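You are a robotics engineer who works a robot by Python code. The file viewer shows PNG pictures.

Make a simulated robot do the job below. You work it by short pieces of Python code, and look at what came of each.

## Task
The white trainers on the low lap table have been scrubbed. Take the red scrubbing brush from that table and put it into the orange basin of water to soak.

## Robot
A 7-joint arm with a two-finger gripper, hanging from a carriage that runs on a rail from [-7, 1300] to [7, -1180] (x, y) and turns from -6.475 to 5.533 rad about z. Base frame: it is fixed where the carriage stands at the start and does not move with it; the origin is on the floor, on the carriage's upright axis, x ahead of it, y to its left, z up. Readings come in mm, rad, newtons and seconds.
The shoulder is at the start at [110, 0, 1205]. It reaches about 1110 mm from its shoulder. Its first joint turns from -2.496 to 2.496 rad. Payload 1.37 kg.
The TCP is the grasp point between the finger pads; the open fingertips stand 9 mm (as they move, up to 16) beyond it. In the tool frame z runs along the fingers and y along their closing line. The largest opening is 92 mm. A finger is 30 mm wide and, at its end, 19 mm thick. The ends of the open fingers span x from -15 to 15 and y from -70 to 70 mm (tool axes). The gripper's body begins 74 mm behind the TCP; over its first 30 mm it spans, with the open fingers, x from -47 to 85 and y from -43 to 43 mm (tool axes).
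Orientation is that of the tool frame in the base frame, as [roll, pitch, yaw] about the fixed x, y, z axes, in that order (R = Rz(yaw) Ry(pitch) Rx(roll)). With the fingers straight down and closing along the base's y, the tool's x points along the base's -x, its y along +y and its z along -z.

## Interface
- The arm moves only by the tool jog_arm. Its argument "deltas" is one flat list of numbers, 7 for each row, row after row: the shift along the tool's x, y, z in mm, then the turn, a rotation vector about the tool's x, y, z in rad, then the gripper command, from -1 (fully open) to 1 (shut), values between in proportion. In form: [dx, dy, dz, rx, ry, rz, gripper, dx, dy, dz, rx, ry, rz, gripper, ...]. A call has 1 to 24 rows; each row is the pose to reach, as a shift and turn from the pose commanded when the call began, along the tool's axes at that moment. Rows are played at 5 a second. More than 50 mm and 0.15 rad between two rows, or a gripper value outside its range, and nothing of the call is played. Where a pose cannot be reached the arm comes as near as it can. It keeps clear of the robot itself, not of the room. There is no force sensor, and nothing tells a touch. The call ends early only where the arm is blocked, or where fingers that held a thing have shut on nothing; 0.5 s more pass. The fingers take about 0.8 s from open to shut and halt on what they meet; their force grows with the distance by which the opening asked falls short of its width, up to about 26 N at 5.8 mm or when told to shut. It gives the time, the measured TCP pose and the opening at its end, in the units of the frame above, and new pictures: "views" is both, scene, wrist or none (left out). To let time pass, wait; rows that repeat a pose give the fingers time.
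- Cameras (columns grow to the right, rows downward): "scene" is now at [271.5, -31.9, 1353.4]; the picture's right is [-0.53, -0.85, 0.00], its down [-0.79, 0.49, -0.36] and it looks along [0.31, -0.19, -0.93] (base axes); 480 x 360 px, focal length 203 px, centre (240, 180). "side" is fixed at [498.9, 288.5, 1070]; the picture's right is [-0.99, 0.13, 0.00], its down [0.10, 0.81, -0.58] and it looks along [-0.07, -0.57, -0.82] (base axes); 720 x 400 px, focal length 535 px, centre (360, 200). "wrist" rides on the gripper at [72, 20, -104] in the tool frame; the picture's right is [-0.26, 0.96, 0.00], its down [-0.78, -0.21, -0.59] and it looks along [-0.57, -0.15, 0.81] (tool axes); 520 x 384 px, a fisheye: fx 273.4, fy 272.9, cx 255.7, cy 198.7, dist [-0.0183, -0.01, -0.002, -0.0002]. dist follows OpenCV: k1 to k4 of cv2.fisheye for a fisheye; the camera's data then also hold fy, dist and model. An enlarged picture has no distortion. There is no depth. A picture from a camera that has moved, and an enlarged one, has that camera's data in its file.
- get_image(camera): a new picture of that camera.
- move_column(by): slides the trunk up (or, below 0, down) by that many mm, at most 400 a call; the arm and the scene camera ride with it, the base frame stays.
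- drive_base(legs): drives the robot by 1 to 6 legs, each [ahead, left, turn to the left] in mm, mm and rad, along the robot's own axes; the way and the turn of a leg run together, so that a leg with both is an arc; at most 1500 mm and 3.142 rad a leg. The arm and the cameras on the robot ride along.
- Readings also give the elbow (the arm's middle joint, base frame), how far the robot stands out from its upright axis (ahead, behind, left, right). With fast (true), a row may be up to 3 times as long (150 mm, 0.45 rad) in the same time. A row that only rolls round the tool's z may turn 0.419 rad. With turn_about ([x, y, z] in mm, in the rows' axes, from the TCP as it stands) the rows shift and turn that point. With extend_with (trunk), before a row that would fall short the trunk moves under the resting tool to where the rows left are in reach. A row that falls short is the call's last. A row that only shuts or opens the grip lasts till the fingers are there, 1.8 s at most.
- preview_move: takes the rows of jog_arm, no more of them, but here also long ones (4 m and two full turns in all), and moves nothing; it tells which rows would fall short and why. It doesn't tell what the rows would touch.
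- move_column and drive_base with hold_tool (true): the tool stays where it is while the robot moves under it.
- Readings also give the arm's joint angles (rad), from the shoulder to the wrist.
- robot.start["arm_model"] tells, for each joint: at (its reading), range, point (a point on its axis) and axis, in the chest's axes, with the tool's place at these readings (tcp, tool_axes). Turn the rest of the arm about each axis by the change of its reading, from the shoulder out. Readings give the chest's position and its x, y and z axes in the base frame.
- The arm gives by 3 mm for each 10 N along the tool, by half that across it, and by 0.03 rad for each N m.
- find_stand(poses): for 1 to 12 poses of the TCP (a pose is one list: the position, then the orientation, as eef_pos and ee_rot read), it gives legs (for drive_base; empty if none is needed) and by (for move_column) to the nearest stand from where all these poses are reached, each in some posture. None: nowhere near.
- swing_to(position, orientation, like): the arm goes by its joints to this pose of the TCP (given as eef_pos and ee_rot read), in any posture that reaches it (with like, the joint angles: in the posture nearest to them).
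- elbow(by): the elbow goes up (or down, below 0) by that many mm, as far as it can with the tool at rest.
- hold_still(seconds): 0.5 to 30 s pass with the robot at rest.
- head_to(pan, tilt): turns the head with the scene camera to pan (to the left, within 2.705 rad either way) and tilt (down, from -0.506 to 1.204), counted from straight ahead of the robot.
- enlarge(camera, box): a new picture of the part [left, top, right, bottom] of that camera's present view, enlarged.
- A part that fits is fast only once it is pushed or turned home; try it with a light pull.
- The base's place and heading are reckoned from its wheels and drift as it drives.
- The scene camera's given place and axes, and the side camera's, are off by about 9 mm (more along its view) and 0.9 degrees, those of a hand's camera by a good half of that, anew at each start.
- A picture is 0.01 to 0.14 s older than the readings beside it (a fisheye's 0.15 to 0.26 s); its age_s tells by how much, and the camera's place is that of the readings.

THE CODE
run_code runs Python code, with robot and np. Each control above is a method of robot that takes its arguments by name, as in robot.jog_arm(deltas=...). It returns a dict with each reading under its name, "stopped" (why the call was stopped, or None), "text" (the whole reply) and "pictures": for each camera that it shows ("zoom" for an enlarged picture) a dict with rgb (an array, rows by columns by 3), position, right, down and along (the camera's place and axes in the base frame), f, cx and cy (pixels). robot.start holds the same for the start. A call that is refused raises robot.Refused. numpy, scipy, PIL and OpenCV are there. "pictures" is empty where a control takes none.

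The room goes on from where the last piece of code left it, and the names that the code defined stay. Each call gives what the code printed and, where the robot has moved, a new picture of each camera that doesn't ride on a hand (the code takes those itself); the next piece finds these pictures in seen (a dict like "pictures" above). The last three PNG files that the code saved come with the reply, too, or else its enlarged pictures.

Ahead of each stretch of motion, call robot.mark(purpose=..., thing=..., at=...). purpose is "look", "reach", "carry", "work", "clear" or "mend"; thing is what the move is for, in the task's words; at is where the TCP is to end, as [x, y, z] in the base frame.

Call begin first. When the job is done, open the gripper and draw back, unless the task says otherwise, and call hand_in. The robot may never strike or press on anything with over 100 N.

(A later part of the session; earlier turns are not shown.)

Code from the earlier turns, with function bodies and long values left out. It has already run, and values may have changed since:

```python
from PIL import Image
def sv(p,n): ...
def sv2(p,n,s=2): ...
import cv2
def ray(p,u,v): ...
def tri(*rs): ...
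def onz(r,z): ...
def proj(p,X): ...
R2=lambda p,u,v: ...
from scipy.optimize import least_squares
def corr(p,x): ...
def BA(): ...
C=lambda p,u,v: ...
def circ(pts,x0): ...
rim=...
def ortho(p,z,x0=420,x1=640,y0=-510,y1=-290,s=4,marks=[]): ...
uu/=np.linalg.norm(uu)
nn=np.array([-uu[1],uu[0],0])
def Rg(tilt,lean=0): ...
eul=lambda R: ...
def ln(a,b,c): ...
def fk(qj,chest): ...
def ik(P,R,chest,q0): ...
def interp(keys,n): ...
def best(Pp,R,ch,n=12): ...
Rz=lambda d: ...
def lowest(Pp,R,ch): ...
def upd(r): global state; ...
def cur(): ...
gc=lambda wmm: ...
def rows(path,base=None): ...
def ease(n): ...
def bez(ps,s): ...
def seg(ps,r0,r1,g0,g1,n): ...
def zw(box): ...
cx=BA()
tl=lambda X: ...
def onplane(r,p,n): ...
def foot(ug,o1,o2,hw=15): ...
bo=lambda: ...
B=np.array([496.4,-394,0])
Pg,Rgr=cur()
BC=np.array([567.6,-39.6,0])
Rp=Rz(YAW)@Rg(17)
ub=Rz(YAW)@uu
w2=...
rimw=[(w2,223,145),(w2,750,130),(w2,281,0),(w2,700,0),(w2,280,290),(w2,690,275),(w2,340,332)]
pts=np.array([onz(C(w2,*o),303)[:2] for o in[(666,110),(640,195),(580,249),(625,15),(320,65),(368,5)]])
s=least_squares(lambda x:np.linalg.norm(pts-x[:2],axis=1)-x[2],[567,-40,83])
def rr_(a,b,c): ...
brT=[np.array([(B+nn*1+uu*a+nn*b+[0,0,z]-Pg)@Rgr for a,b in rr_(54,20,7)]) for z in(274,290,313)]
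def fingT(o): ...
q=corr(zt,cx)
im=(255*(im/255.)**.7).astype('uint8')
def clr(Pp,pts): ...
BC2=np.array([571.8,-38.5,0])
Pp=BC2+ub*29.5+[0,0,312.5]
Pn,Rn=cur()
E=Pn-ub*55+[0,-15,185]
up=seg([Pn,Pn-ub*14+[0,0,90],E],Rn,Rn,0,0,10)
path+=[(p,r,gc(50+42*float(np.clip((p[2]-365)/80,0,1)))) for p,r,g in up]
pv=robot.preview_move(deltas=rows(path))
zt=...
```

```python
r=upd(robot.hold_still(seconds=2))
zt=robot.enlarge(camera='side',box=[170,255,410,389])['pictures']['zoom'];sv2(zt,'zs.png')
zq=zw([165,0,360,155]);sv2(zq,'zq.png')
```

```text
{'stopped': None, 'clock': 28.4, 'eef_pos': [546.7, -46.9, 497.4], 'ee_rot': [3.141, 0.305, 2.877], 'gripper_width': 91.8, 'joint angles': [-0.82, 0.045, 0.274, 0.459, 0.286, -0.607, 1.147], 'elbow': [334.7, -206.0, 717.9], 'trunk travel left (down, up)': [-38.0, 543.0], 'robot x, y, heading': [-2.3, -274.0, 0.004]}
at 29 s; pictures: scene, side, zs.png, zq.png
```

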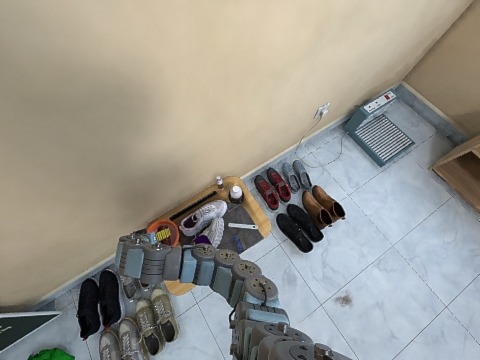

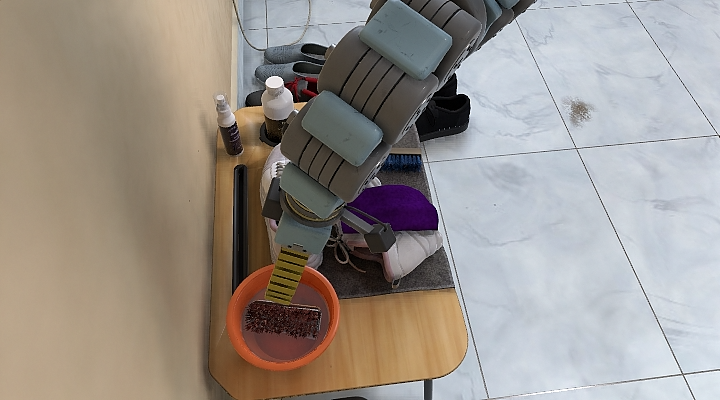

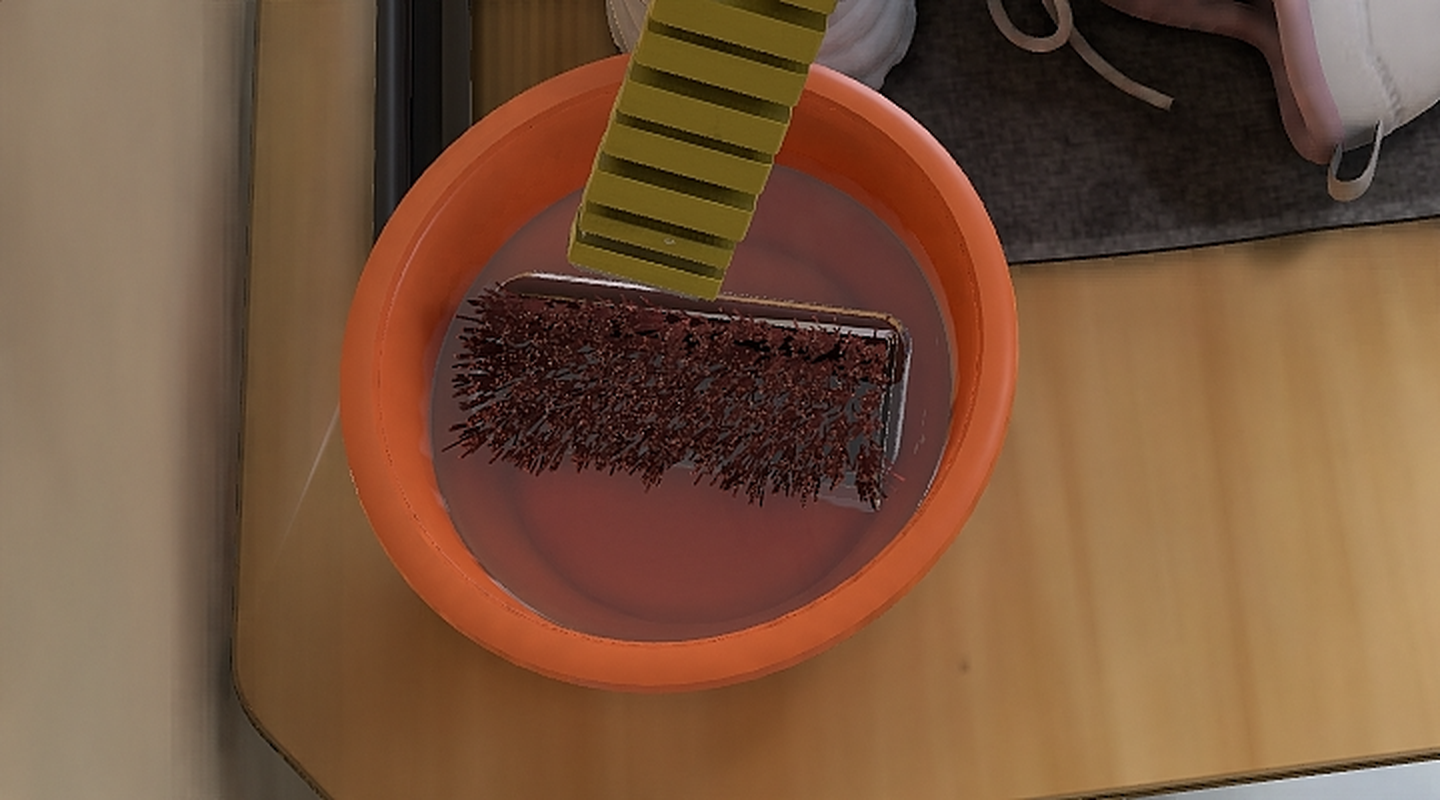

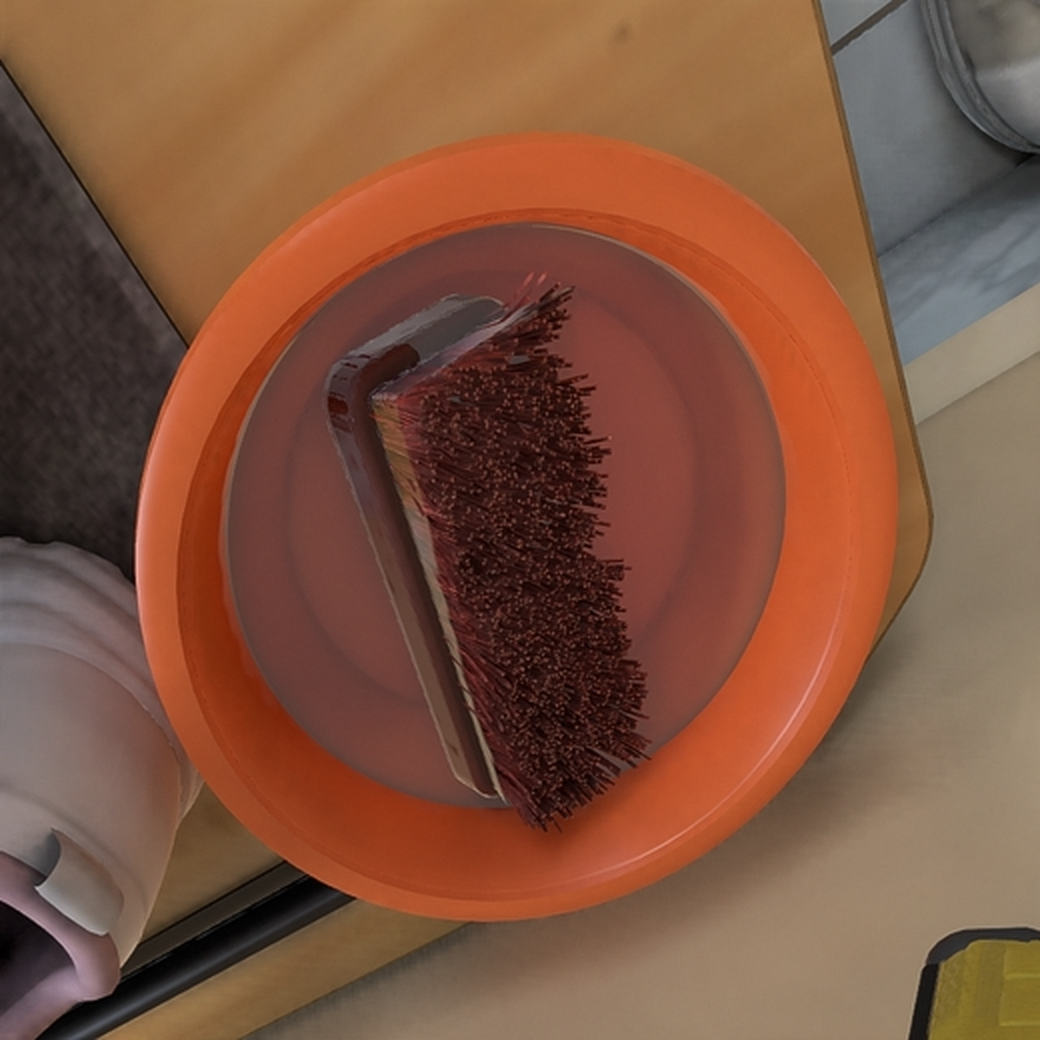

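Request:
hand_in()

```text
Handed in.
```

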